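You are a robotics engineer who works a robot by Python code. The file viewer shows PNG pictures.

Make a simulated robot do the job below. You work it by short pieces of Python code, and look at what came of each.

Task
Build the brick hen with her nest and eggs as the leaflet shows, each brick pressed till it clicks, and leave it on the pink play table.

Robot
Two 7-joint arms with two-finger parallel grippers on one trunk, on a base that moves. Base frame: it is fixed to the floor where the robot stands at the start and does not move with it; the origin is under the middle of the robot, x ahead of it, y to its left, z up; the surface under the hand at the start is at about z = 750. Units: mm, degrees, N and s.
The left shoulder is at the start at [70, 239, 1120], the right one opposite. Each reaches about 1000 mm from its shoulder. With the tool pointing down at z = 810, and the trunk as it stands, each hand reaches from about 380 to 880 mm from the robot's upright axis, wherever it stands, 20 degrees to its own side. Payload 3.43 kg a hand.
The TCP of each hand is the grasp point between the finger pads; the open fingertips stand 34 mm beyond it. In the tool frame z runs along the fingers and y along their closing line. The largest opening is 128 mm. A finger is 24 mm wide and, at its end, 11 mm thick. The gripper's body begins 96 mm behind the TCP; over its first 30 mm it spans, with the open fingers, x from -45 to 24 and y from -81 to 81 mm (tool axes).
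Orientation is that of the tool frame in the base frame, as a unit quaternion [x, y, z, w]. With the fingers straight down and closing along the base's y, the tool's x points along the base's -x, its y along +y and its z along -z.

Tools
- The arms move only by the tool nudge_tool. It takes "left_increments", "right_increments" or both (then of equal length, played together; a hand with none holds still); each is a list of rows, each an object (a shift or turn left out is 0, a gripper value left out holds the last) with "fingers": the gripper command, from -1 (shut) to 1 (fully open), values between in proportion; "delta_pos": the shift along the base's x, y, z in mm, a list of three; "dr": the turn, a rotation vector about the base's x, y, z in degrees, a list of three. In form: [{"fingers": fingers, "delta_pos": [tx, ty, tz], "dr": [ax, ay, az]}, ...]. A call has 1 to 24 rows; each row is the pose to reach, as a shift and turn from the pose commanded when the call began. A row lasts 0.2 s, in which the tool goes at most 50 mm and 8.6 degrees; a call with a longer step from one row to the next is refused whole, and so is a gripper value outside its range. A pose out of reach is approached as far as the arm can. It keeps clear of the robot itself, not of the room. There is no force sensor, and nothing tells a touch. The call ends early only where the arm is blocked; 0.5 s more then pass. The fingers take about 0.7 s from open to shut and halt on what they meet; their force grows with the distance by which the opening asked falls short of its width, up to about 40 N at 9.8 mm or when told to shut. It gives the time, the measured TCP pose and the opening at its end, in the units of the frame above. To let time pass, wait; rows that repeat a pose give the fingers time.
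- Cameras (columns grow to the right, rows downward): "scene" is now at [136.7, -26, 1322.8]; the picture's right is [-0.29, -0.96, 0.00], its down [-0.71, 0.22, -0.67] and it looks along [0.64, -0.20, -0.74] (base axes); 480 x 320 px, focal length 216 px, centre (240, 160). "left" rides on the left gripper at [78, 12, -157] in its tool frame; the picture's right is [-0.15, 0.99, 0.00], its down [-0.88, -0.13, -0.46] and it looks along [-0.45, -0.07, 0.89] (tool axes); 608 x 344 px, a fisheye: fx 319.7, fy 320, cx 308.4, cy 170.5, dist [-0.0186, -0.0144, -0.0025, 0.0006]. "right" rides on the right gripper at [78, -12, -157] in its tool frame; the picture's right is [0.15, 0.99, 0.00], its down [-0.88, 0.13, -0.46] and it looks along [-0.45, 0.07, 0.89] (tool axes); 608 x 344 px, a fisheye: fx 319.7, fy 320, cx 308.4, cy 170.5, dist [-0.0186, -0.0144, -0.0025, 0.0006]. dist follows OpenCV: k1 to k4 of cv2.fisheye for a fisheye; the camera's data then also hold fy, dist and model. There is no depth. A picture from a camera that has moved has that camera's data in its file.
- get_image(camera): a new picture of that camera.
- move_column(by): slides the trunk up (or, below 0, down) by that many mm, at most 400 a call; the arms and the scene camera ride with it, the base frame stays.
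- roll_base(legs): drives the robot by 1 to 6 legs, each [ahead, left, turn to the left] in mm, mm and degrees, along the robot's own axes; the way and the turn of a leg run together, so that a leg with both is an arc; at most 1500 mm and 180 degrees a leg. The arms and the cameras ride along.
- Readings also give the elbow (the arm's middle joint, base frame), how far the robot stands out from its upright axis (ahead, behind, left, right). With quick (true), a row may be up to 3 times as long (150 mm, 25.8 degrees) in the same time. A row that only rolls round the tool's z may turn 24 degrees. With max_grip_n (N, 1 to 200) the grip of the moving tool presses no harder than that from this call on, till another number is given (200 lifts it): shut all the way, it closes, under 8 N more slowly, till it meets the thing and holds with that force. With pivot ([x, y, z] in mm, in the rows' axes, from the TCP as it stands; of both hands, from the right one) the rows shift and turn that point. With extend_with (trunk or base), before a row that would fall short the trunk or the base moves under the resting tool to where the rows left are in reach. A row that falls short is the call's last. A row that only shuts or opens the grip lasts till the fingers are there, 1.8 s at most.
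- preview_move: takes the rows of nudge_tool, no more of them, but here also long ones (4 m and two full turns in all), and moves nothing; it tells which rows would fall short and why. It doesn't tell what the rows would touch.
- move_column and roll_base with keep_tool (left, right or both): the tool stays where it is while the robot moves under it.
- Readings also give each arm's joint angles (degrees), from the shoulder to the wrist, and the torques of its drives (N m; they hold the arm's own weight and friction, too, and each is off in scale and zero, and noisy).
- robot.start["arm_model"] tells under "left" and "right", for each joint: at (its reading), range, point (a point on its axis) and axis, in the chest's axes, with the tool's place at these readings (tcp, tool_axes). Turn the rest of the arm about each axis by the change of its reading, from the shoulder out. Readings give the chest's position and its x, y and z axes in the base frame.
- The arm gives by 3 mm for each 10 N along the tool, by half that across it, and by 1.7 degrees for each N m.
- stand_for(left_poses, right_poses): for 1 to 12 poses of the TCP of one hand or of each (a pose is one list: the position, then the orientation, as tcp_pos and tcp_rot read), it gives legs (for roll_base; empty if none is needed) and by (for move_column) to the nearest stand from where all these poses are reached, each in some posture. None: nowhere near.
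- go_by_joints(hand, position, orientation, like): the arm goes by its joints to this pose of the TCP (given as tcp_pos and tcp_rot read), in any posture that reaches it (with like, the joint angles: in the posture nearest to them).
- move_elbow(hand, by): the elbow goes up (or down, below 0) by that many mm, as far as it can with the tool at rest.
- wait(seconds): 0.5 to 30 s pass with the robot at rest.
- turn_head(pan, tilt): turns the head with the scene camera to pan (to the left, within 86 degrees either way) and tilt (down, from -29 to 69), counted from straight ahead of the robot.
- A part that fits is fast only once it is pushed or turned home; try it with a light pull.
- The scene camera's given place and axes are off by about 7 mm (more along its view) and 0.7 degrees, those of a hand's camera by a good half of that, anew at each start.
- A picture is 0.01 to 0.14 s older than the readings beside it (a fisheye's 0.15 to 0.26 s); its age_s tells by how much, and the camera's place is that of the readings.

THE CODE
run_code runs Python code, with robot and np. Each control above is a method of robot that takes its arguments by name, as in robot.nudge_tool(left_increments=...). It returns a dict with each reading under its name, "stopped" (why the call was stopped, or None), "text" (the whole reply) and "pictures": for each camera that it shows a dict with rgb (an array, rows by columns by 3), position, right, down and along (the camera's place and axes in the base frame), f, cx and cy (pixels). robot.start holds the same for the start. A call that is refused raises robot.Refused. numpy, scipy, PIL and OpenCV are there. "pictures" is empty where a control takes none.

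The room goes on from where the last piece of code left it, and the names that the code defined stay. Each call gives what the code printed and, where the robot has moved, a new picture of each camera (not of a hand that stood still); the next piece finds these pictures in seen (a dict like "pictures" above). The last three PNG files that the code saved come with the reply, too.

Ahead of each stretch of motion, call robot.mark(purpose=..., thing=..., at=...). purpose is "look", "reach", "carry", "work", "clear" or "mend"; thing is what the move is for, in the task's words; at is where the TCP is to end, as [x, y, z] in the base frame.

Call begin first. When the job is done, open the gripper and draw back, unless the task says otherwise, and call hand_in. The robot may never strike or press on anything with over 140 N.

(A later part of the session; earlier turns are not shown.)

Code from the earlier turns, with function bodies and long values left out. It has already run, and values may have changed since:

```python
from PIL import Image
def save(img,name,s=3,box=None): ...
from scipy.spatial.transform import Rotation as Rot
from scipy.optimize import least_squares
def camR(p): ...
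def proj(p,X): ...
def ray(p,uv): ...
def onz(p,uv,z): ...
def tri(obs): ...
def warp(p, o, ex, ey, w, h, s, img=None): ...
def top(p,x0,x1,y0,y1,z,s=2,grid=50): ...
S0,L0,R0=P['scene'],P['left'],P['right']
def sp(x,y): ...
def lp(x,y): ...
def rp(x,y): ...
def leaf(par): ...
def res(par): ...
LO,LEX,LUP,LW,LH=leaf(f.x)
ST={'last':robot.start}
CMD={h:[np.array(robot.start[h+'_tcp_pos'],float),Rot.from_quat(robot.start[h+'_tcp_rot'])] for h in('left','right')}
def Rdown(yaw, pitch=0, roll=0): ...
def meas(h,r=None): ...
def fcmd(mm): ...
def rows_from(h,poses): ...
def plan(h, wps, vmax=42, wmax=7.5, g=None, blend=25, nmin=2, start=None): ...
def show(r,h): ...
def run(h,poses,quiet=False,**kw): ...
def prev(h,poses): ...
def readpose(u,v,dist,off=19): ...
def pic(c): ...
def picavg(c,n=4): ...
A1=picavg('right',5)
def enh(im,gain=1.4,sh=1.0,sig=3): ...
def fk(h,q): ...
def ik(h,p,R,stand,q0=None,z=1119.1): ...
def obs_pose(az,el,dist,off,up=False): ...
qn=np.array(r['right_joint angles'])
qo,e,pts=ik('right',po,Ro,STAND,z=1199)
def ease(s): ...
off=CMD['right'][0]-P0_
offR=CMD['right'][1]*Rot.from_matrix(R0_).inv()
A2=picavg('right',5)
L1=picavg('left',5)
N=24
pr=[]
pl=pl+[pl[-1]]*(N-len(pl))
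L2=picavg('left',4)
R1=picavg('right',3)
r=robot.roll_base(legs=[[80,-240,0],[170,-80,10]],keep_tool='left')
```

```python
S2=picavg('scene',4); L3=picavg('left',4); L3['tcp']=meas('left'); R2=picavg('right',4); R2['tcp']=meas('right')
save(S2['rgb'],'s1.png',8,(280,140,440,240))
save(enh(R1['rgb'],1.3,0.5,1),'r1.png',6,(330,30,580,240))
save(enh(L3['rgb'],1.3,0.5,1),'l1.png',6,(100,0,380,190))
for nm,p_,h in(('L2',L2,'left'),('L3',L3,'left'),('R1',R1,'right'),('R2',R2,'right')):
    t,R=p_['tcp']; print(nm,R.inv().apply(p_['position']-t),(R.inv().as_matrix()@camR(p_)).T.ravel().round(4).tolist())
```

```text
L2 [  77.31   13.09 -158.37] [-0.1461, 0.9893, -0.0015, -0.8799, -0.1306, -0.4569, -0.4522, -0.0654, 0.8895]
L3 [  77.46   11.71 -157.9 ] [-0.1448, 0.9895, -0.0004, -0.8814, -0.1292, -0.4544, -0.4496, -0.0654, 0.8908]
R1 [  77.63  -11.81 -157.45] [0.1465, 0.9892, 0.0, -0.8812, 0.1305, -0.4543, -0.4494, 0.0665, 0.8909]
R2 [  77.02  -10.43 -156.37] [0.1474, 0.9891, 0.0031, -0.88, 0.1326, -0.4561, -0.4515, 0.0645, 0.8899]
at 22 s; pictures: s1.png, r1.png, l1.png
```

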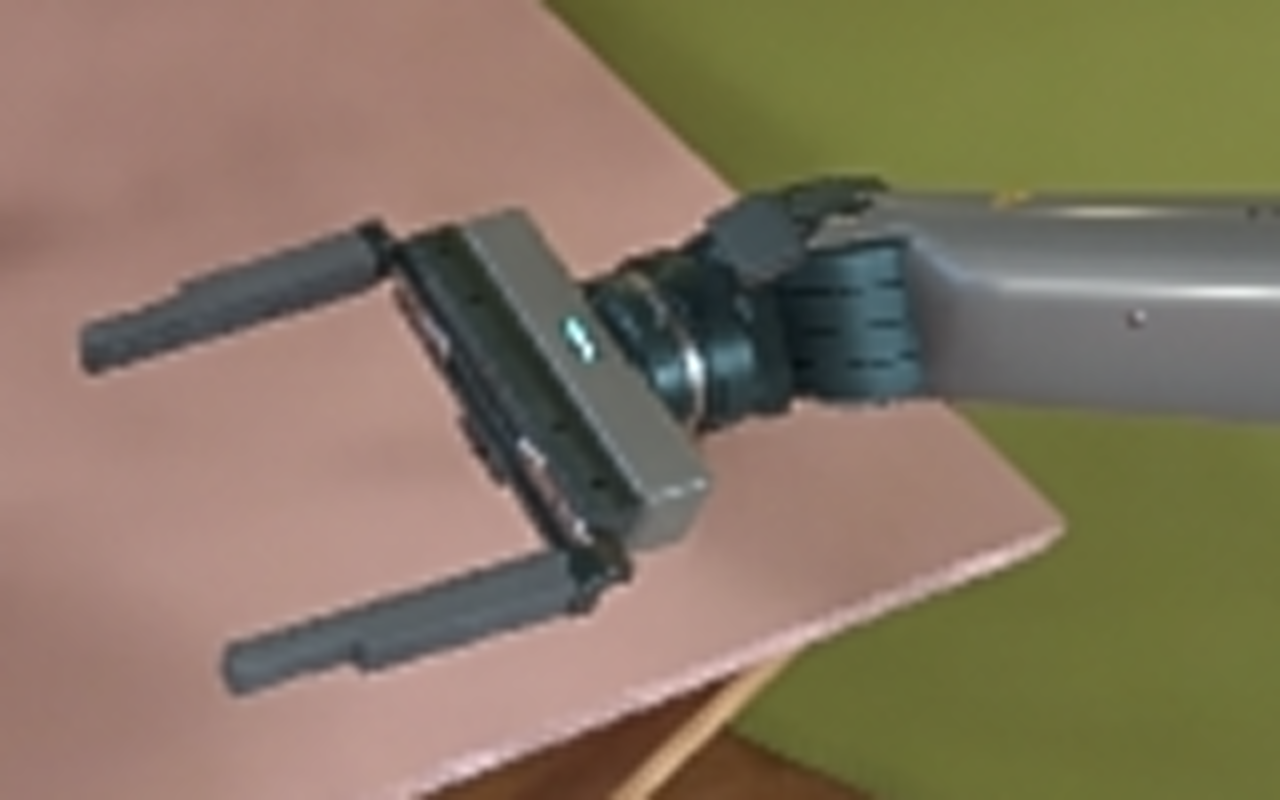

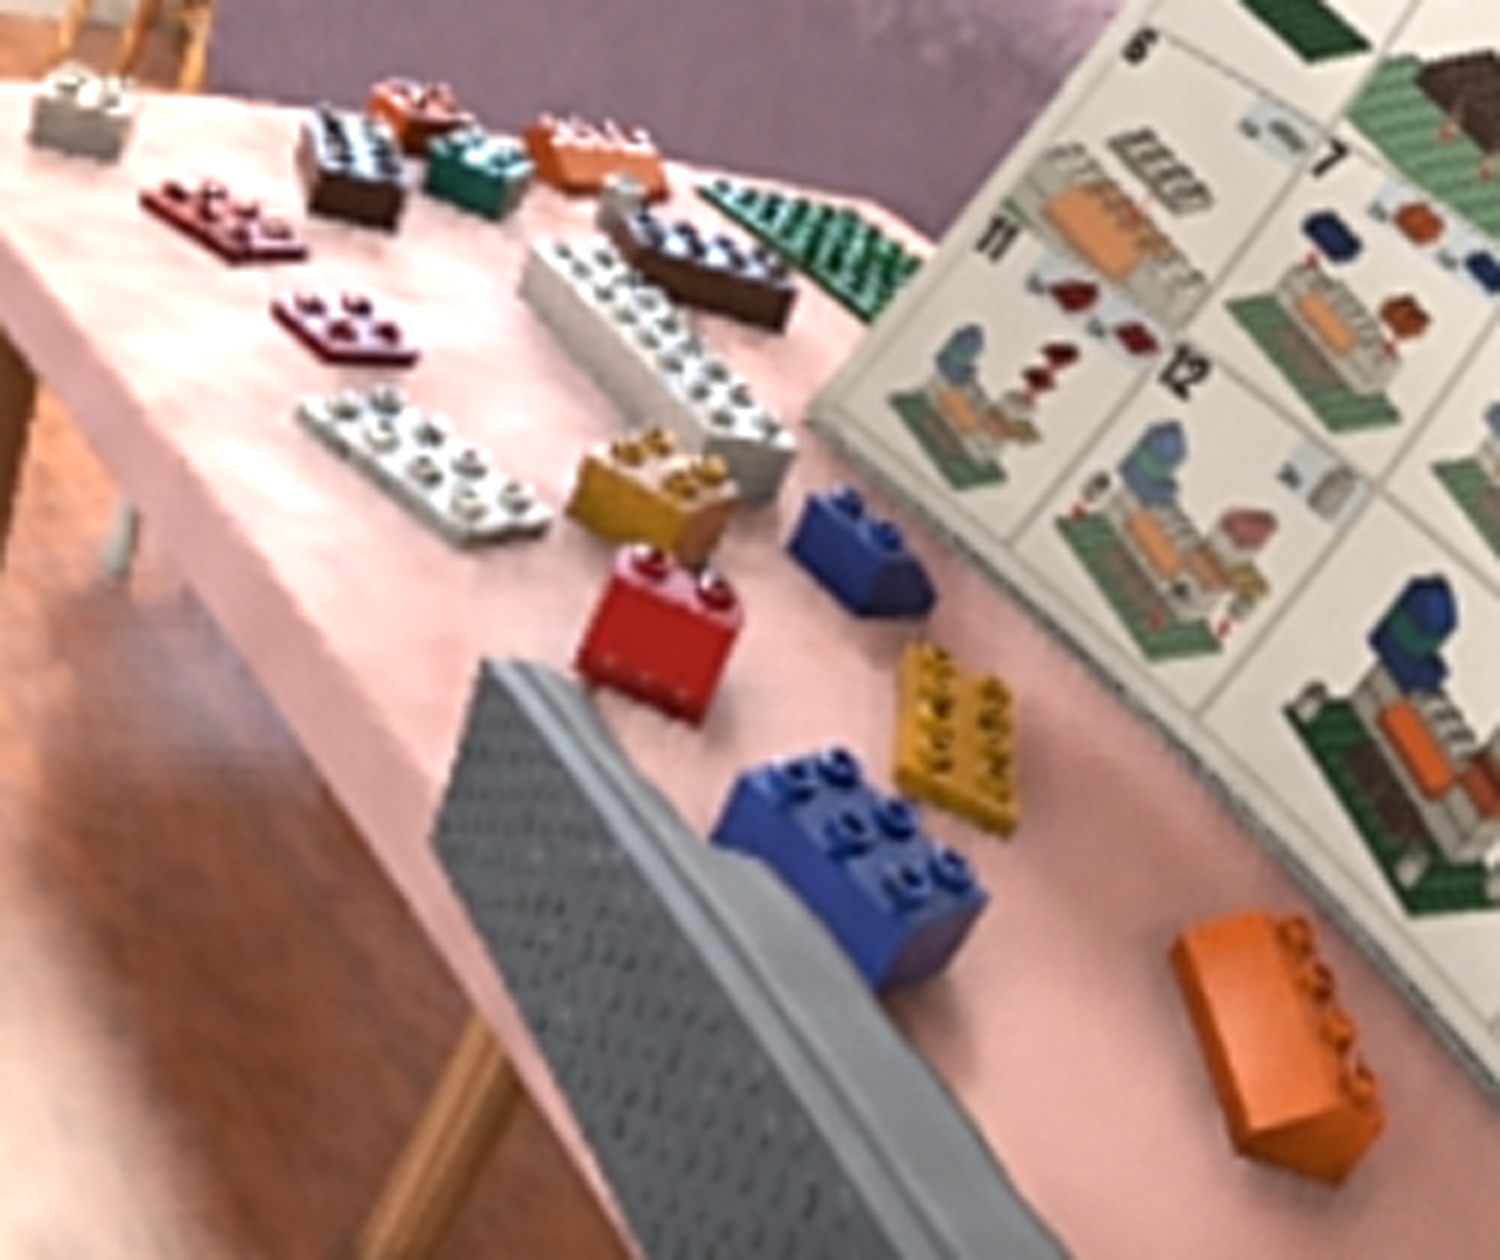

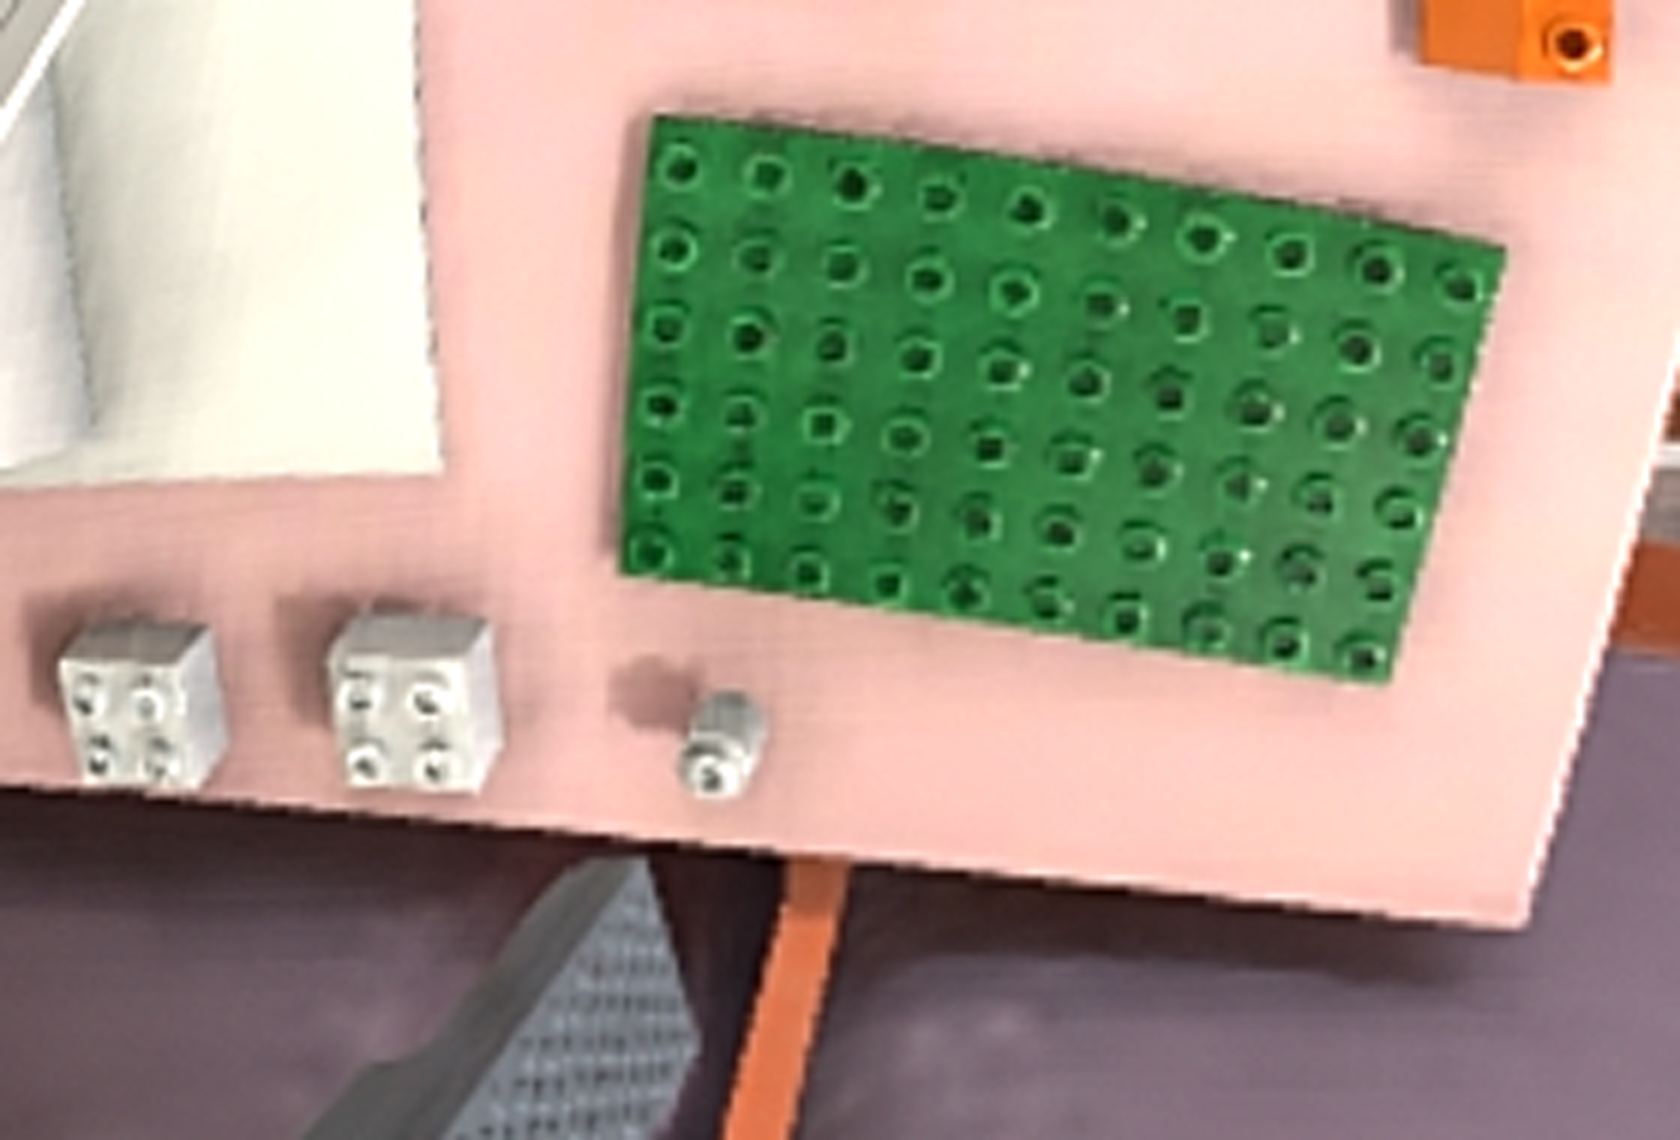

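```python
src=r'''
import numpy as np, cv2, time
from scipy.spatial.transform import Rotation as Rot
G=dict(pitch=16.0,gap=0.15,H=19.2,HP=6.4,HB=6.4,sr=4.8,sh=4.0,hr=3.1,lip=3.4,er=7.8)
def T(p=(0,0,0),yaw=0,R=None):
    M=np.eye(4); M[:3,:3]=(Rot.from_euler('z',yaw,degrees=True) if R is None else R).as_matrix(); M[:3,3]=p; return M
def inv(M): return np.linalg.inv(M)
def yawof(M): return float(np.degrees(np.arctan2(M[1,0],M[0,0])))
def camT(p):
    R=np.array([p['right'],p['down'],p['along']],float).T
    U,_,Vt=np.linalg.svd(R); M=np.eye(4); M[:3,:3]=U@Vt; M[:3,3]=p['position']; return M
KD=[-0.0186,-0.0144,-0.0025,0.0006]; FX,FY,CX,CY=319.7,320.0,308.4,170.5
def pj(C,X):
    X=np.asarray(X,float).reshape(-1,3); c=(X-C[:3,3])@C[:3,:3]
    r=np.hypot(c[:,0],c[:,1]); th=np.arctan2(r,c[:,2]); k=KD
    s=th*(1+k[0]*th**2+k[1]*th**4+k[2]*th**6+k[3]*th**8)/np.maximum(r,1e-9)
    return np.stack([FX*c[:,0]*s+CX,FY*c[:,1]*s+CY],1)
def dirs(u,v):
    x=(u-CX)/FX;y=(v-CY)/FY;td=np.hypot(x,y);th=td.copy();k=KD
    for _ in range(12): th=td/(1+k[0]*th**2+k[1]*th**4+k[2]*th**6+k[3]*th**8)
    s=np.sin(th)/np.maximum(td,1e-9); return np.stack([x*s,y*s,np.cos(th)],-1)
SS=3
_u,_v=np.meshgrid((np.arange(608*SS)+.5)/SS-.5,(np.arange(344*SS)+.5)/SS-.5)
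_rs=np.random.RandomState(0)
_u=_u+(_rs.rand(*_u.shape)-.5)/SS*0.9;_v=_v+(_rs.rand(*_u.shape)-.5)/SS*0.9
RAYS=dirs(_u,_v).astype(np.float32)
def boxs(x0,x1,y0,y1,z0,z1):
    pl=[((0,0,1),z1),((1,0,0),x1),((-1,0,0),-x0),((0,1,0),y1),((0,-1,0),-y0),((0,0,-1),-z0)]
    return ['cvx',pl,(x0,x1,y0,y1,z0,z1)]
def pheight(kind): return {'brick':G['H'],'slope':G['H'],'egg':G['H'],'plate':G['HP'],'base':G['HB']}[kind]
def solids(shape):
    kind=shape[0]
    if kind=='box': return [boxs(*shape[1:])]
    nx,ny=shape[1:3]; p=G['pitch']; h=pheight(kind); a=nx*p/2-G['gap']; b=ny*p/2-G['gap']
    out=[]
    if kind=='egg': out.append(['cyl',(0,0,G['er'],0,h,0),(-8,8,-8,8,0,h)])
    else:
        s=boxs(-a,a,-b,b,0,h)
        if kind=='slope':
            n=np.array([h-G['lip'],0,a]);n=n/np.linalg.norm(n); s[1].append((tuple(n),n[2]*h))
        out.append(s)
    r=G['sr']
    for i in range(1 if kind=='slope' else nx):
        for j in range(ny):
            x=(i+.5-nx/2)*p;y=(j+.5-ny/2)*p
            out.append(['cyl',(x,y,r,h,h+G['sh'],G['hr']),(x-r,x+r,y-r,y+r,h,h+G['sh'])])
    return out
def bbpts(bb,n=2):
    g=np.meshgrid(np.linspace(bb[0],bb[1],n),np.linspace(bb[2],bb[3],n),bb[4:6]); return np.stack([a.ravel() for a in g],1)
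NC=24
def render(C,parts,roi,skipcov=True):
    # parts: list of (shape,M); returns class ids and depth on the supersampled roi
    u0,v0,u1,v1=roi; D=RAYS[v0*SS:v1*SS,u0*SS:u1*SS]
    ids=np.zeros(D.shape[:2],np.int16); dep=np.full(D.shape[:2],1e9,np.float32)
    for k,(shape,M) in enumerate(parts):
        L=inv(M)@C; o=L[:3,3].astype(np.float32); Rl=L[:3,:3].astype(np.float32); base=1+k*NC
        for kind,par,bb in solids(shape):
            uv=pj(L,bbpts(bb,4 if bb[1]-bb[0]>20 or bb[3]-bb[2]>20 else 2)); m=3 if bb[5]-bb[4]>30 else 0.7
            a0=max(int((uv[:,0].min()-m+.5-u0)*SS),0);a1=min(int((uv[:,0].max()+m+.5-u0)*SS)+1,D.shape[1])
            b0=max(int((uv[:,1].min()-m+.5-v0)*SS),0);b1=min(int((uv[:,1].max()+m+.5-v0)*SS)+1,D.shape[0])
            if a1<=a0 or b1<=b0: continue
            d=D[b0:b1,a0:a1]@Rl.T
            with np.errstate(all='ignore'):
                if kind=='cvx':
                    tin=np.zeros(d.shape[:2],np.float32);tout=np.full(d.shape[:2],1e9,np.float32);f=np.zeros(d.shape[:2],np.int16)
                    for q,(n,c) in enumerate(par):
                        n=np.array(n,np.float32);dn=d@n;t=np.float32(c-o@n)/dn
                        up=(dn<0)&(t>tin);tin=np.where(up,t,tin);f[up]=q
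                        tout=np.where(dn>0,np.minimum(tout,t),tout)
                    hit=(tin<tout)&(tin>0);t=tin
                else:
                    x,y,r,z0,z1,hr=par;ox=o[0]-x;oy=o[1]-y
                    tt=(z1-o[2])/d[...,2];rr=(ox+tt*d[...,0])**2+(oy+tt*d[...,1])**2;tp=(rr<r*r)&(o[2]>z1)
                    A=d[...,0]**2+d[...,1]**2;Bq=ox*d[...,0]+oy*d[...,1];ts=(-Bq-np.sqrt(Bq*Bq-A*(ox*ox+oy*oy-r*r)))/A
                    zs=o[2]+ts*d[...,2];sd=(zs>=z0)&(zs<=z1)
                    ang=np.arctan2(oy+ts*d[...,1],ox+ts*d[...,0])-np.arctan2(oy,ox)
                    ang=np.nan_to_num((ang+np.pi)%(2*np.pi)-np.pi);bn=np.clip(((ang/np.pi+.5)*4).astype(np.int16),0,3)
                    hit=tp|sd;t=np.where(tp,tt,ts)
                    if hr>0:
                        tb=(z0-o[2])/d[...,2];fl=((ox+tb*d[...,0])**2+(oy+tb*d[...,1])**2)<hr*hr
                        f=np.where(tp,np.where(rr<hr*hr,np.where(fl,9,8),7),10+bn)
                    else: f=np.where(tp,0,14+bn)
            sub=dep[b0:b1,a0:a1];hit=hit&(t<sub);sub[hit]=t[hit];ids[b0:b1,a0:a1][hit]=base+f[hit]
    return ids,dep
def down(a): return cv2.resize(a.astype(np.float32),None,fx=1/SS,fy=1/SS,interpolation=cv2.INTER_AREA)
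def filt(a,ps,hp):
    a=cv2.GaussianBlur(a,(0,0),ps) if ps>0 else a
    return a-cv2.GaussianBlur(a,(0,0),hp)
def roiof(C,parts,m=8):
    uv=np.concatenate([pj(inv(M)@C,bbpts(s[2],3)) for sh,M in parts for s in solids(sh)[:1]])
    return [int(np.clip(uv[:,0].min()-m,0,606)),int(np.clip(uv[:,1].min()-m,0,342)),int(np.clip(uv[:,0].max()+m,2,608)),int(np.clip(uv[:,1].max()+m,2,344))]
def fit(views,x0,steps,iters=5,sched=(1.8,1.0),prior=None,psf=0.65,verbose=False):
    # views: list of dict(img, scene=f(x)->(C,parts), use=indices of parts to be matched, mask=optional)
    x=np.array(x0,float);steps=np.array(steps,float);n=len(x);xi=x.copy()
    for ex in list(sched)+[0.5]*iters:
        Hs=np.zeros((n,n));gs=np.zeros(n);info=[]
        hp=max(2.5,2.5*ex);ps=np.hypot(psf,ex)
        for V in views:
            C,parts=V['scene'](x);use=V.get('use',range(len(parts)))
            roi=roiof(C,[parts[k] for k in use],10);u0,v0,u1,v1=roi
            img=V['img'][v0:v1,u0:u1].astype(np.float32);I=filt(img,ex,hp)
            ids,dep=render(C,parts,roi);pid=(ids-1)//NC
            W=cv2.dilate((down(np.isin(pid,list(use)))>0).astype(np.uint8),np.ones((3,3),np.uint8),iterations=3+int(ex))>0
            ign=[k for k in range(len(parts)) if parts[k][0][0]=='box']
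            if ign: W&=~(cv2.dilate((down(np.isin(pid,ign))>0).astype(np.uint8),np.ones((3,3),np.uint8),iterations=V.get('fm',2))>0)
            if V.get('mask') is not None: W&=V['mask'][v0:v1,u0:u1]
            if W.sum()<20: info.append(None);continue
            cnt=np.bincount(ids.ravel());cl=[c for c in range(len(cnt)) if cnt[c]>0]
            A=np.stack([filt(down(ids==c),ps,hp)[W] for c in cl],1);Y=I[W]
            A0=np.stack([down(ids==c)[W] for c in cl],1);c0=(A0.T@img[W]+1e-3*img[W].mean(0))/(A0.sum(0)[:,None]+1e-3)
            w=np.ones(len(Y))
            for _ in range(3):
                Aw=A*w[:,None];col=c0+np.linalg.solve(Aw.T@A+0.05*np.eye(len(cl)),Aw.T@(Y-A@c0));res=Y-A@col
                e=np.linalg.norm(res,axis=1);sg=max(np.percentile(e,75),2.0);w=1/(1+(e/(2*sg))**2)
            lut=np.zeros((1+NC*len(parts)+NC,3),np.float32)+img[W].mean(0);lut[cl]=col
            J=[]
            for k in range(n):
                dx=np.zeros(n);dx[k]=steps[k]*max(1,ex)
                if 'dep' in V and k not in V['dep']: J.append(np.zeros_like(Y));continue
                a=filt(down(lut[render(*V['scene'](x+dx),roi)[0]]),ps,hp)[W];b=filt(down(lut[render(*V['scene'](x-dx),roi)[0]]),ps,hp)[W]
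                j=(a-b)/(2*dx[k]);j=j-A@np.linalg.solve(Aw.T@A+0.05*np.eye(len(cl)),Aw.T@j);J.append(j)
            J=np.stack([j.ravel() for j in J],1);ww=np.repeat(w,3)/sg**2/12*V.get('w',1)
            Hs+=(J*ww[:,None]).T@J;gs+=(J*ww[:,None]).T@res.ravel()
            info.append(dict(roi=roi,sg=sg,expl=1-(res**2).sum()/(Y**2).sum(),syn=cv2.GaussianBlur(down(lut[ids]),(0,0),psf),W=W))
        if prior is not None:
            pw=1/np.array(prior,float)**2;Hs+=np.diag(pw);gs+=pw*(xi-x)
        dx=np.linalg.solve(Hs+1e-6*np.eye(n),gs)*1.2;dx=np.clip(dx,-steps*8*max(1,ex),steps*8*max(1,ex));x=x+dx
        if verbose: print(ex,x.round(2),[round(i['expl'],3) for i in info if i])
        if ex==0.5 and np.all(np.abs(dx)<0.12*steps): break
    return x,np.sqrt(np.diag(np.linalg.inv(Hs+1e-6*np.eye(n)))),info
def overlay(img,C,parts,roi=None,s=6,gain=1.3,both=True,use=None):
    roi=roi or roiof(C,[p for k,p in enumerate(parts) if p[0][0]!='box' and (use is None or k in use)],14);u0,v0,u1,v1=roi
    big=cv2.resize(np.clip(img[v0:v1,u0:u1]*float(gain),0,255).astype(np.uint8),None,fx=s,fy=s,interpolation=cv2.INTER_CUBIC);o=big.copy()
    _,dep=render(C,parts,roi)
    for k,(shape,M) in enumerate(parts):
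        L=inv(M)@C;pts=[]
        for kind,par,bb in solids(shape):
            if kind=='cyl':
                a=np.linspace(0,2*np.pi,16 if par[5] else 30,endpoint=False)
                for z in ([par[4]] if par[5] else [par[3],par[4]]): pts.append(np.stack([par[0]+par[2]*np.cos(a),par[1]+par[2]*np.sin(a),a*0+z],1))
            else:
                x0,x1,y0,y1,z0,z1=bb
                pr=[(x0,z0),(x1,z0),(x1,z1),(x0,z1)] if len(par)==6 else [(x0,z0),(x1,z0),(x1,G['lip']),(0,z1),(x0,z1)]
                for i,(x,z) in enumerate(pr):
                    xb,zb=pr[(i+1)%len(pr)]
                    for a,b in(((x,y0,z),(x,y1,z)),((x,y0,z),(xb,y0,zb)),((x,y1,z),(xb,y1,zb))):
                        pts.append(np.linspace(a,b,int(np.linalg.norm(np.subtract(a,b))/1.5)+2))
        pts=np.concatenate(pts);uv=pj(L,pts);dist=np.linalg.norm(pts-L[:3,3],axis=1)
        dm=cv2.dilate(dep,np.ones((3,3),np.uint8))
        for (u,v),dd in zip(uv,dist):
            a=int((u+.5-u0)*SS);b=int((v+.5-v0)*SS)
            if 0<=a<dep.shape[1] and 0<=b<dep.shape[0] and dd<dm[b,a]+1.0:
                cv2.circle(o,(int(round((u+.5-u0)*s-.5)),int(round((v+.5-v0)*s-.5))),1,(255,255,0) if shape[0]=='box' else (0,255,255) if k%2==0 else (255,0,255),-1)
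    return np.concatenate([big,o],1) if both else o
'''
open('bk.py','w').write(src); exec(src)
t0=time.time()
PL=('base',10,6)
def fingers(Tt,op):
    o=op/2
    return [(('box',-12,12,o,o+11,-20,34),Tt),(('box',-12,12,-o-11,-o,-20,34),Tt),(('box',-13,13,o,o+17,-96,-20),Tt),(('box',-13,13,-o-17,-o,-96,-20),Tt),(('box',-45,25,-81,81,-126,-94),Tt)]
for nm,p_ in(('L1',L1),('L2',L2),('L3',L3)):
    C=camT(p_)
    V=dict(img=p_['rgb'],scene=lambda x,C=C:(C,[(PL,T(x[:3],x[3]))]))
    x,sd,info=fit([V],[858,180,750,99],[.4,.4,.8,.3],iters=3,sched=(2.5,1.5))
    print(nm,x,sd,info[0]['expl'],time.time()-t0)
Image.fromarray(overlay(p_['rgb'],*V['scene'](x),s=5)).save('o.png')
```

```text
L1 [858.43 180.34 754.39  99.42] [0.18 0.08 0.28 0.07] 0.8888463275778422 2.619846820831299
L2 [856.25 180.52 755.03  99.23] [0.09 0.05 0.2  0.04] 0.6615411407922438 5.978120803833008
L3 [855.46 179.04 753.06  99.41] [0.08 0.04 0.18 0.04] 0.717351732893148 8.996155738830566
at 22 s; pictures: o.png
```

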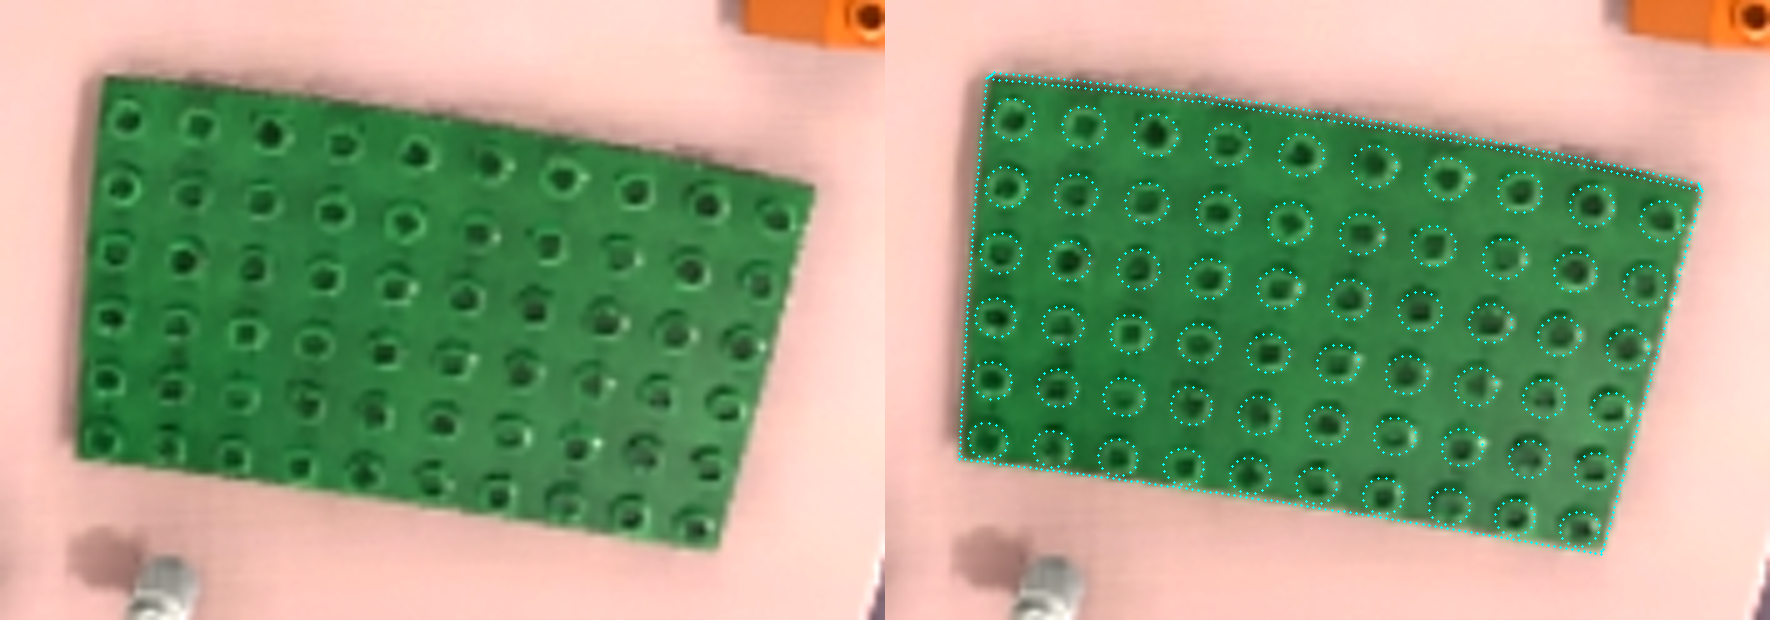

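```python
def toolT(h,r=None):
    p,R=meas(h,r); return T(p,R=R)
LOG=[]
def snap(h,n=3,tag=''):
    p=picavg(h,n); p['T']=toolT(h); p['op']=ST['last'][h+'_opening']; p['h']=h; p['tag']=tag; p['cmd']=T(CMD[h][0],R=CMD[h][1]); p['C']=camT(p); LOG.append(p); return p
robot.mark(purpose='reach',thing='green baseplate',at=[854,200,790])
r=run('left',plan('left',[((854,200,860),Rdown(99.3))],vmax=25))
L4=snap('left',4,'plate hover')
C=L4['C'];V=dict(img=L4['rgb'],scene=lambda x,C=C:(C,[(PL,T(x[:3],x[3]))]+fingers(L4['T'],128)),use=[0],fm=8)
x,sd,info=fit([V],[857,180,754,99.3],[.3,.3,.6,.2],iters=3,sched=(3,2.5,1.5));print(x,sd,info[0]['expl'])
Image.fromarray(overlay(L4['rgb'],*V['scene'](x),s=3,roi=[0,0,608,300],both=False)).save('o.png')
```

```text
left t 24.5 pos [854.1 200.4 860.8] err [0.1 0.4 0.8] rot err [0.24 0.1  0.19] open 127.9 stopped None
[858.08 180.17 752.41 100.5 ] [0.02 0.03 0.08 0.02] 0.686889324553539
at 24 s; pictures: scene, left, o.png
```

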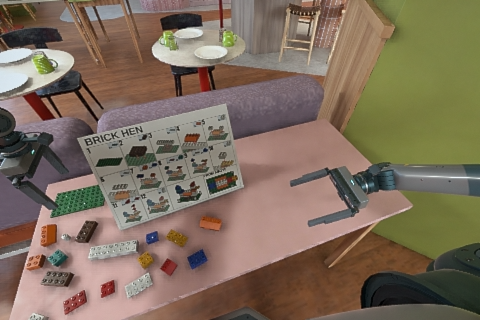

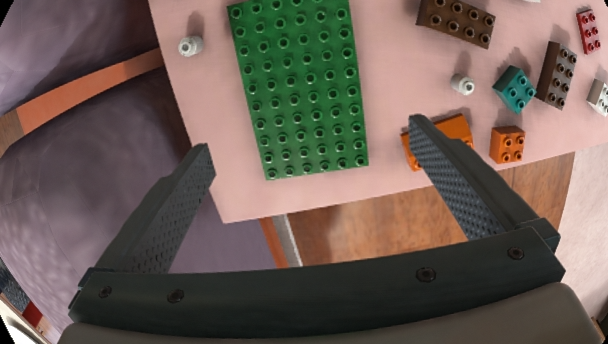

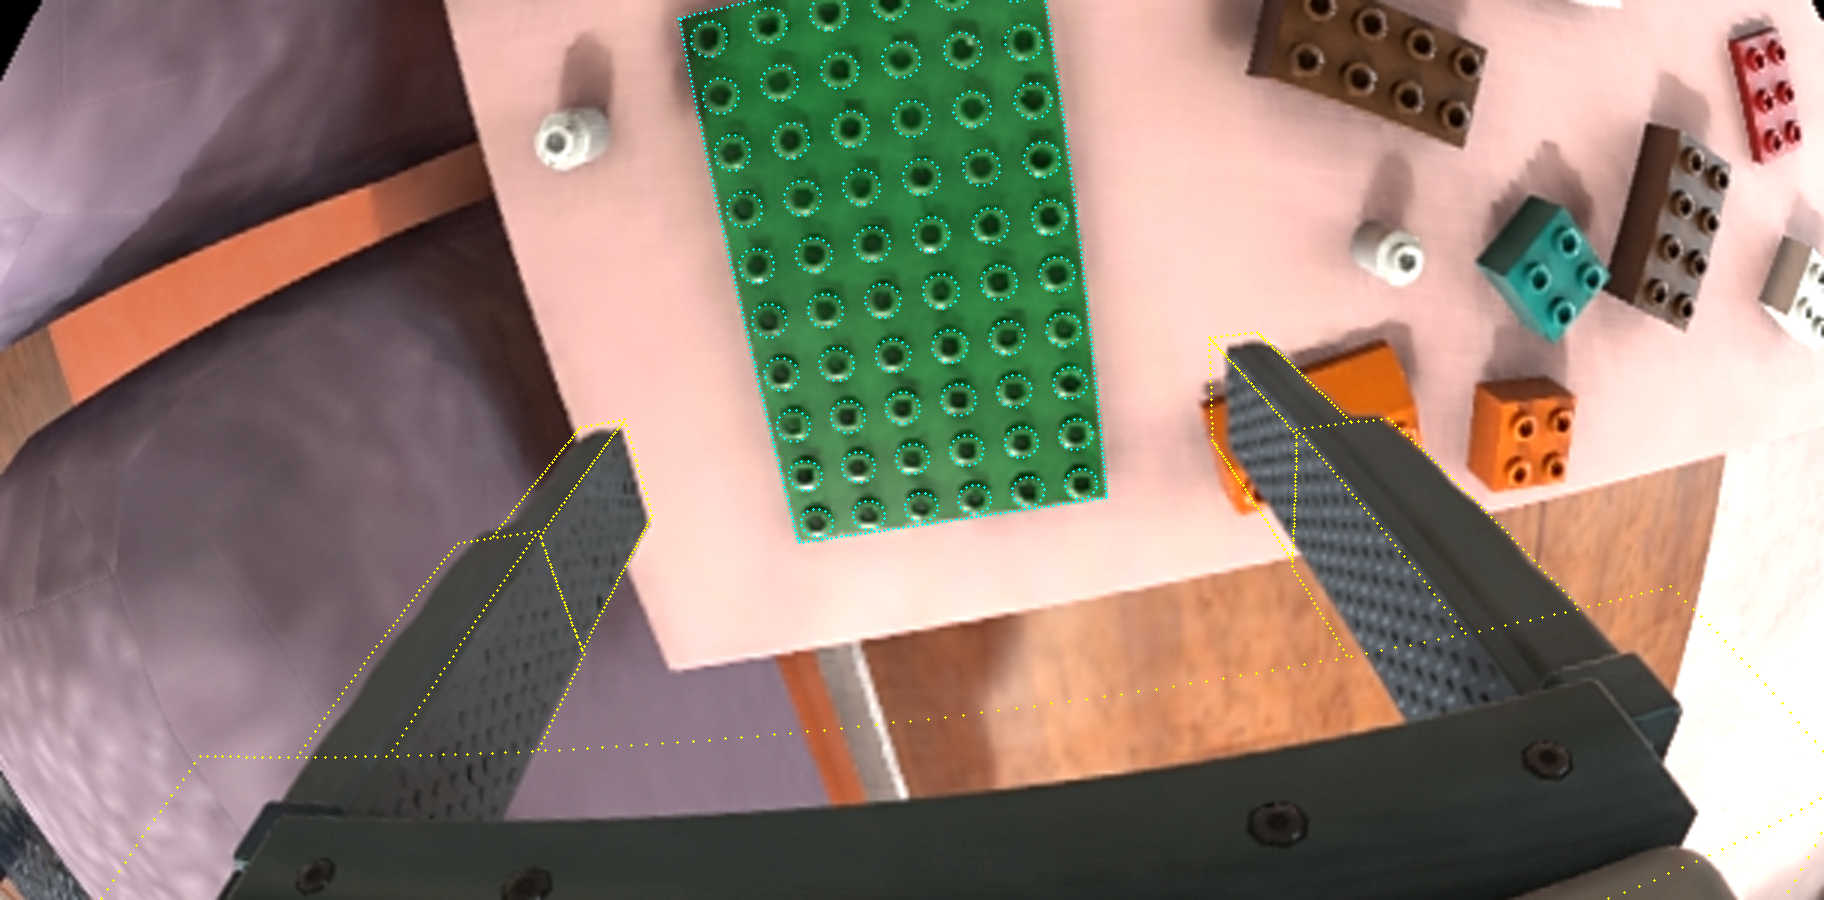

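```python
def zoom(img,box,s=12,gain=1.6,step=5):
    u0,v0,u1,v1=box
    im=cv2.resize(np.clip(img[v0:v1,u0:u1]*float(gain),0,255).astype(np.uint8),None,fx=s,fy=s,interpolation=cv2.INTER_CUBIC)
    for u in range(-(-u0//step)*step,u1,step):
        cv2.putText(im,str(u),(int((u+.5-u0)*s)-12,11),0,0.38,(255,255,0),1)
        for v in range(-(-v0//step)*step,v1,step): cv2.circle(im,(int((u+.5-u0)*s),int((v+.5-v0)*s)),1,(0,255,255),-1)
    for v in range(-(-v0//step)*step,v1,step): cv2.putText(im,str(v),(0,int((v+.5-v0)*s)+4),0,0.38,(255,255,0),1)
    return im
allL=[L0,L1,L2,L3,L4]
sdv=np.std([p['rgb'].astype(float) for p in allL],0).mean(2)
mean=np.mean([p['rgb'].astype(float) for p in allL],0)
a=np.concatenate([zoom(mean,(170,130,230,200),14),zoom(mean,(395,105,455,175),14)],1)
Image.fromarray(a).save('o.png')
a=np.concatenate([zoom(mean,(70,130,240,280),5,step=10),zoom(mean,(390,105,560,255),5,step=10)],1)
Image.fromarray(a).save('o2.png')
```

```text
at 24 s; pictures: o.png, o2.png
```

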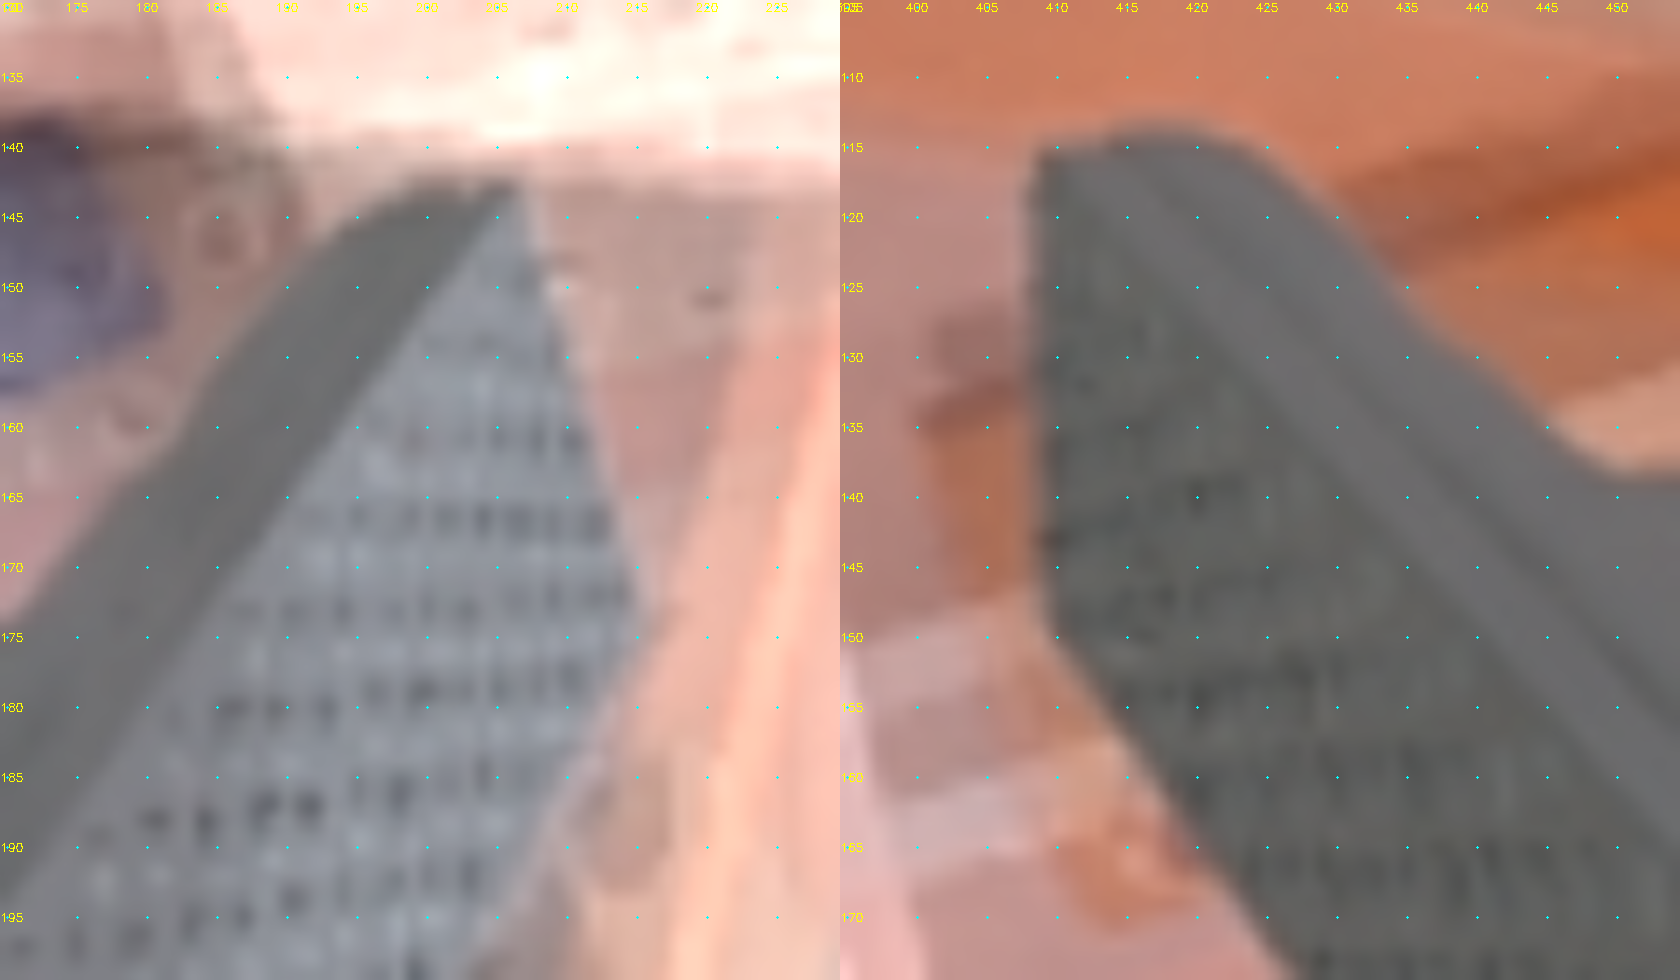

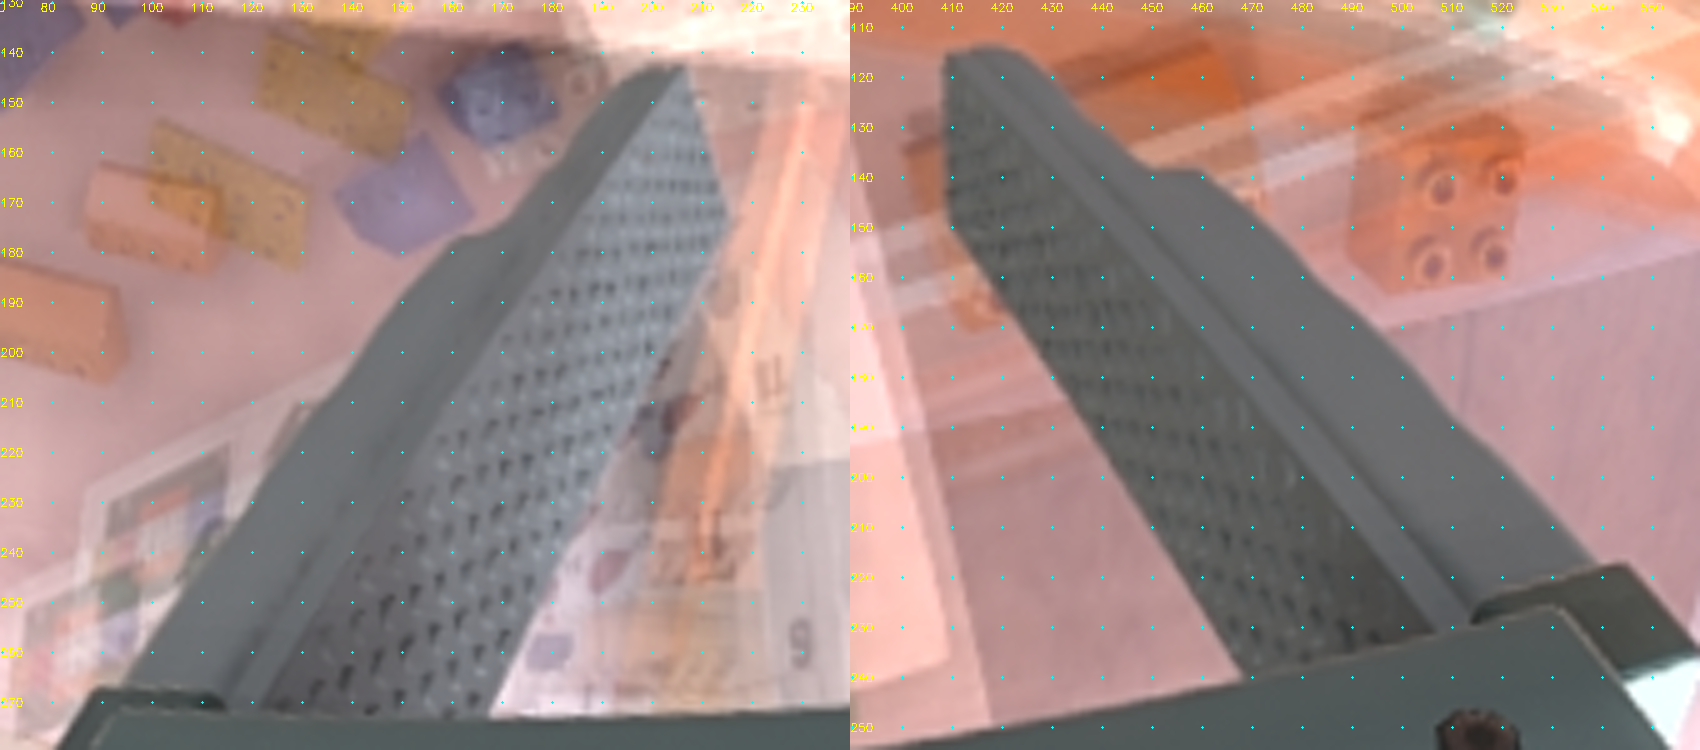

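```python
HE0={'left':camT(dict(position=[77.5,12,-157.3],right=[-0.1465,0.9892,0],down=[-0.8812,-0.1305,-0.4543],along=[-0.4494,-0.0665,0.8909])),
     'right':camT(dict(position=[77.5,-12,-157.3],right=[0.1465,0.9892,0],down=[-0.8812,0.1305,-0.4543],along=[-0.4494,0.0665,0.8909]))}
def dT(v): return T(v[:3],R=Rot.from_rotvec(v[3:6],degrees=True))
def he(h,v):
    M=HE0[h].copy(); M[:3,:3]=Rot.from_rotvec(v[3:6],degrees=True).as_matrix()@M[:3,:3]; M[:3,3]+=v[:3]; return M
# free 6-dof pose of the plate in each camera
PV=[]
for nm,p_ in(('L1',L1),('L2',L2),('L3',L3),('L4',L4)):
    C=camT(p_);M0=T([857,180,753.5],99.5)
    V=dict(img=p_['rgb'],scene=lambda x,C=C:(C,[(PL,M0@dT(x))]+(fingers(L4['T'],130) if nm=='L4' else [])),use=[0],fm=8)
    x,sd,info=fit([V],np.zeros(6),[.3,.3,.6,.4,.4,.2],iters=4,sched=(2.5,1.5)); print(nm,x,sd,round(info[0]['expl'],3))
    pts=np.array([[a,b,6.4,1] for a in(-70,0,70) for b in(-40,40)])
    PV.append((p_,pj(C,(pts@(M0@dT(x)).T)[:,:3])))
def linedist(C,a,b,uv):
    L=pj(C,np.linspace(a,b,200)); i=np.argmin(np.linalg.norm(L-uv,axis=1)); i=min(max(i,1),198); t=L[i+1]-L[i-1]; t/=np.linalg.norm(t); d=np.array(uv)-L[i]; return t[0]*d[1]-t[1]*d[0]
def fres(C,w,o,zt=34):
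    r=list((pj(C,[[w,-o,zt],[-w,-o,zt],[w,o,zt],[-w,o,zt]])-[[206.9,142.0],[215.6,174.3],[407.9,115.2],[408.9,149.5]]).ravel())
    for sx,sy,uvs in((1,-1,[(190,165.6),(170,193),(122,271)]),(-1,-1,[(203,198),(167.3,273)]),(1,1,[(425,130.3),(455,163),(506.5,231)]),(-1,1,[(426,174),(468,241)])):
        r+=[linedist(C,(sx*w,sy*o,40),(sx*w,sy*o,-100),uv) for uv in uvs]
    return np.array(r)
f=least_squares(lambda v:np.r_[fres(he('left',v),v[6],v[7])/0.4,v[:3]/3,v[3:6]/0.35,(v[6]-12)/0.5,(v[7]-64)/0.3],[0,0,0,0,0,0,12,64.]);print('fingers only',f.x,f.fun)
def allres(v,usef=True):
    H=he('left',v); M=T(v[8:11],v[11]); r=[v[:3]/3,v[3:6]/0.35,[(v[6]-12)/0.5,(v[7]-64)/0.3]]
    if usef: r.append(fres(H,v[6],v[7])/0.4)
    for k,(p_,uv) in enumerate(PV):
        n=v[12+6*k:18+6*k]; Tt=camT(p_)@inv(HE0['left'])@dT(n)
        r+=[(pj(Tt@H,(pts@M.T)[:,:3])-uv).ravel()/0.25,n[:3]/0.6,n[3:]/0.15]
    return np.concatenate(r)
for u in(False,True):
    f=least_squares(allres,np.r_[np.zeros(6),12,64,857,180,752,99.5,np.zeros(24)],args=(u,));print(u,f.x[:12],f.cost,np.sqrt(np.diag(np.linalg.inv(f.jac.T@f.jac)))[:12])
HEV={'left':f.x[:6].copy(),'right':np.zeros(6)}
```

```text
L1 [ 0.2  -0.28  2.53  0.88 -0.43  0.19] [0.08 0.17 0.25 0.13 0.16 0.1 ] 0.896
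L2 [ 0.67  0.71  1.7   0.53  0.41 -0.39] [0.05 0.09 0.2  0.14 0.14 0.06] 0.673
L3 [-0.69  1.74 -0.26  0.34  0.27 -0.17] [0.04 0.08 0.17 0.12 0.13 0.05] 0.717
L4 [ 0.03 -1.1  -1.17 -0.02 -0.18  1.01] [0.03 0.02 0.09 0.09 0.07 0.02] 0.687
fingers only [-2.07 -1.65  7.7  -0.09 -0.15 -0.29 11.86 64.26] [-0.85 -0.49  0.78 -0.02  1.68 -1.87  0.9  -0.62 -1.43  0.65 -1.    1.35  0.83 -2.79 -4.32  1.43  0.46  1.21 -0.69 -0.55  2.57 -0.26 -0.43 -0.84 -0.27  0.85]
False [ -0.39  -0.55   2.76  -0.06   0.01  -0.05  12.    64.   857.7  180.42 750.7   99.77] 26.439791294681797 [1.09 1.28 2.58 0.18 0.16 0.23 0.5  0.3  0.83 0.75 2.62 0.24]
True [ -1.85  -1.71   6.23  -0.13  -0.03  -0.32  11.92  64.63 859.32 181.64 747.56 100.04] 57.40171436939435 [0.38 0.34 0.75 0.07 0.08 0.11 0.09 0.25 0.51 0.51 0.83 0.14]
at 24 s; pictures: none, as the robot has not moved
```

```python
def camC(p):
    h=p.get('h','left'); return camT(p)@inv(HE0[h])@he(h,HEV[h])
for p_ in(R0,R1,R2,A1,A2): p_['h']='right'
ZT=750.0
PARTS={'brownA':[('brick',4,2),732,110,-10],'brownB':[('brick',4,2),603,143,82],'w28':[('brick',8,2),660,15,91],
'slopeA':[('slope',2,4),735,225,-70],'slopeB':[('slope',2,4),705,-265,160],'wA':[('brick',2,2),508,155,-15],'wB':[('brick',2,2),960,70,13],'wC':[('brick',2,2),980,0,18],
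'wplate':[('plate',4,2),558,-68,115],'orange':[('brick',2,2),655,223,7],'blue':[('brick',3,2),600,-222,112],'red23':[('plate',3,2),541,83,115],'teal':[('brick',2,2),660,166,42],
'yplate':[('plate',4,2),676,-162,58],'bslope':[('slope',2,2),686,-88,15],'red22':[('plate',2,2),562,9,17],'rslope':[('slope',2,2),593,-145,-125],'spare':[('brick',2,2),620,-80,35],
'egg1':[('egg',1,1),721,168,0],'egg2':[('egg',1,1),948,139,0]}
t0=time.time()
for nm,P_ in PARTS.items():
    p_=L3 if P_[1]>900 else L1; C=camC(p_)
    V=dict(img=p_['rgb'],scene=lambda x:(C,[(P_[0],T([x[0],x[1],ZT],x[2]))]))
    x,sd,info=fit([V],P_[1:4],[.5,.5,1.5],iters=4,sched=(3,3,2,1.5,1),prior=[30,30,30 if P_[0][0]!='egg' else .01])
    P_[1:4]=list(x); print(nm,x,sd,round(info[0]['expl'],2))
print(time.time()-t0)
def loose(skip=()): return [(P_[0],T([P_[1],P_[2],ZT],P_[3])) for nm,P_ in PARTS.items() if nm not in skip]
Image.fromarray(overlay(L1['rgb'],camC(L1),loose(),roi=[70,0,390,200],s=6,both=False)).save('o.png')
Image.fromarray(overlay(R1['rgb'],camC(R1),loose(),roi=[330,30,580,240],s=7,both=False)).save('o2.png')
```

```text
brownA [731.41 112.97  -9.44] [0.26 0.19 0.4 ] 0.68
brownB [603.43 146.21  79.49] [0.12 0.12 0.29] 0.86
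w28 [663.8   15.96  93.07] [0.16 0.22 0.26] 0.61
slopeA [736.43 225.42 -68.15] [0.33 0.32 0.72] 0.53
slopeB [ 712.23 -263.49  161.13] [0.2  0.34 0.58] 0.82
wA [510.35 157.48 -20.24] [0.23 0.27 0.95] 0.7
wB [966.    73.57  12.54] [0.45 0.44 1.72] 0.29
wC [979.03   6.81  12.88] [0.24 0.3  1.14] 0.55
wplate [563.85 -66.87 116.  ] [0.26 0.31 0.63] 0.55
orange [655.78 224.73   6.78] [0.37 0.37 1.46] 0.5
blue [ 608.38 -221.49  112.81] [0.29 0.32 0.79] 0.81
red23 [544.68  85.13 116.79] [0.14 0.18 0.41] 0.87
teal [660.08 168.58  53.06] [0.41 0.37 1.4 ] 0.53
yplate [ 679.62 -157.39   57.52] [0.25 0.34 0.62] 0.79
bslope [690.69 -86.02  14.16] [0.3  0.32 1.3 ] 0.78
red22 [565.05  11.64  16.61] [0.15 0.2  0.66] 0.9
rslope [ 596.57 -144.95 -123.07] [0.26 0.27 1.28] 0.83
spare [623.65 -77.71  36.67] [0.38 0.38 1.43] 0.65
egg1 [718.99 163.62  -0.  ] [0.96 0.86 0.01] 0.32
egg2 [947.12 138.45  -0.  ] [0.52 0.42 0.01] 0.41
8.8787100315094
at 24 s; pictures: o.png, o2.png
```

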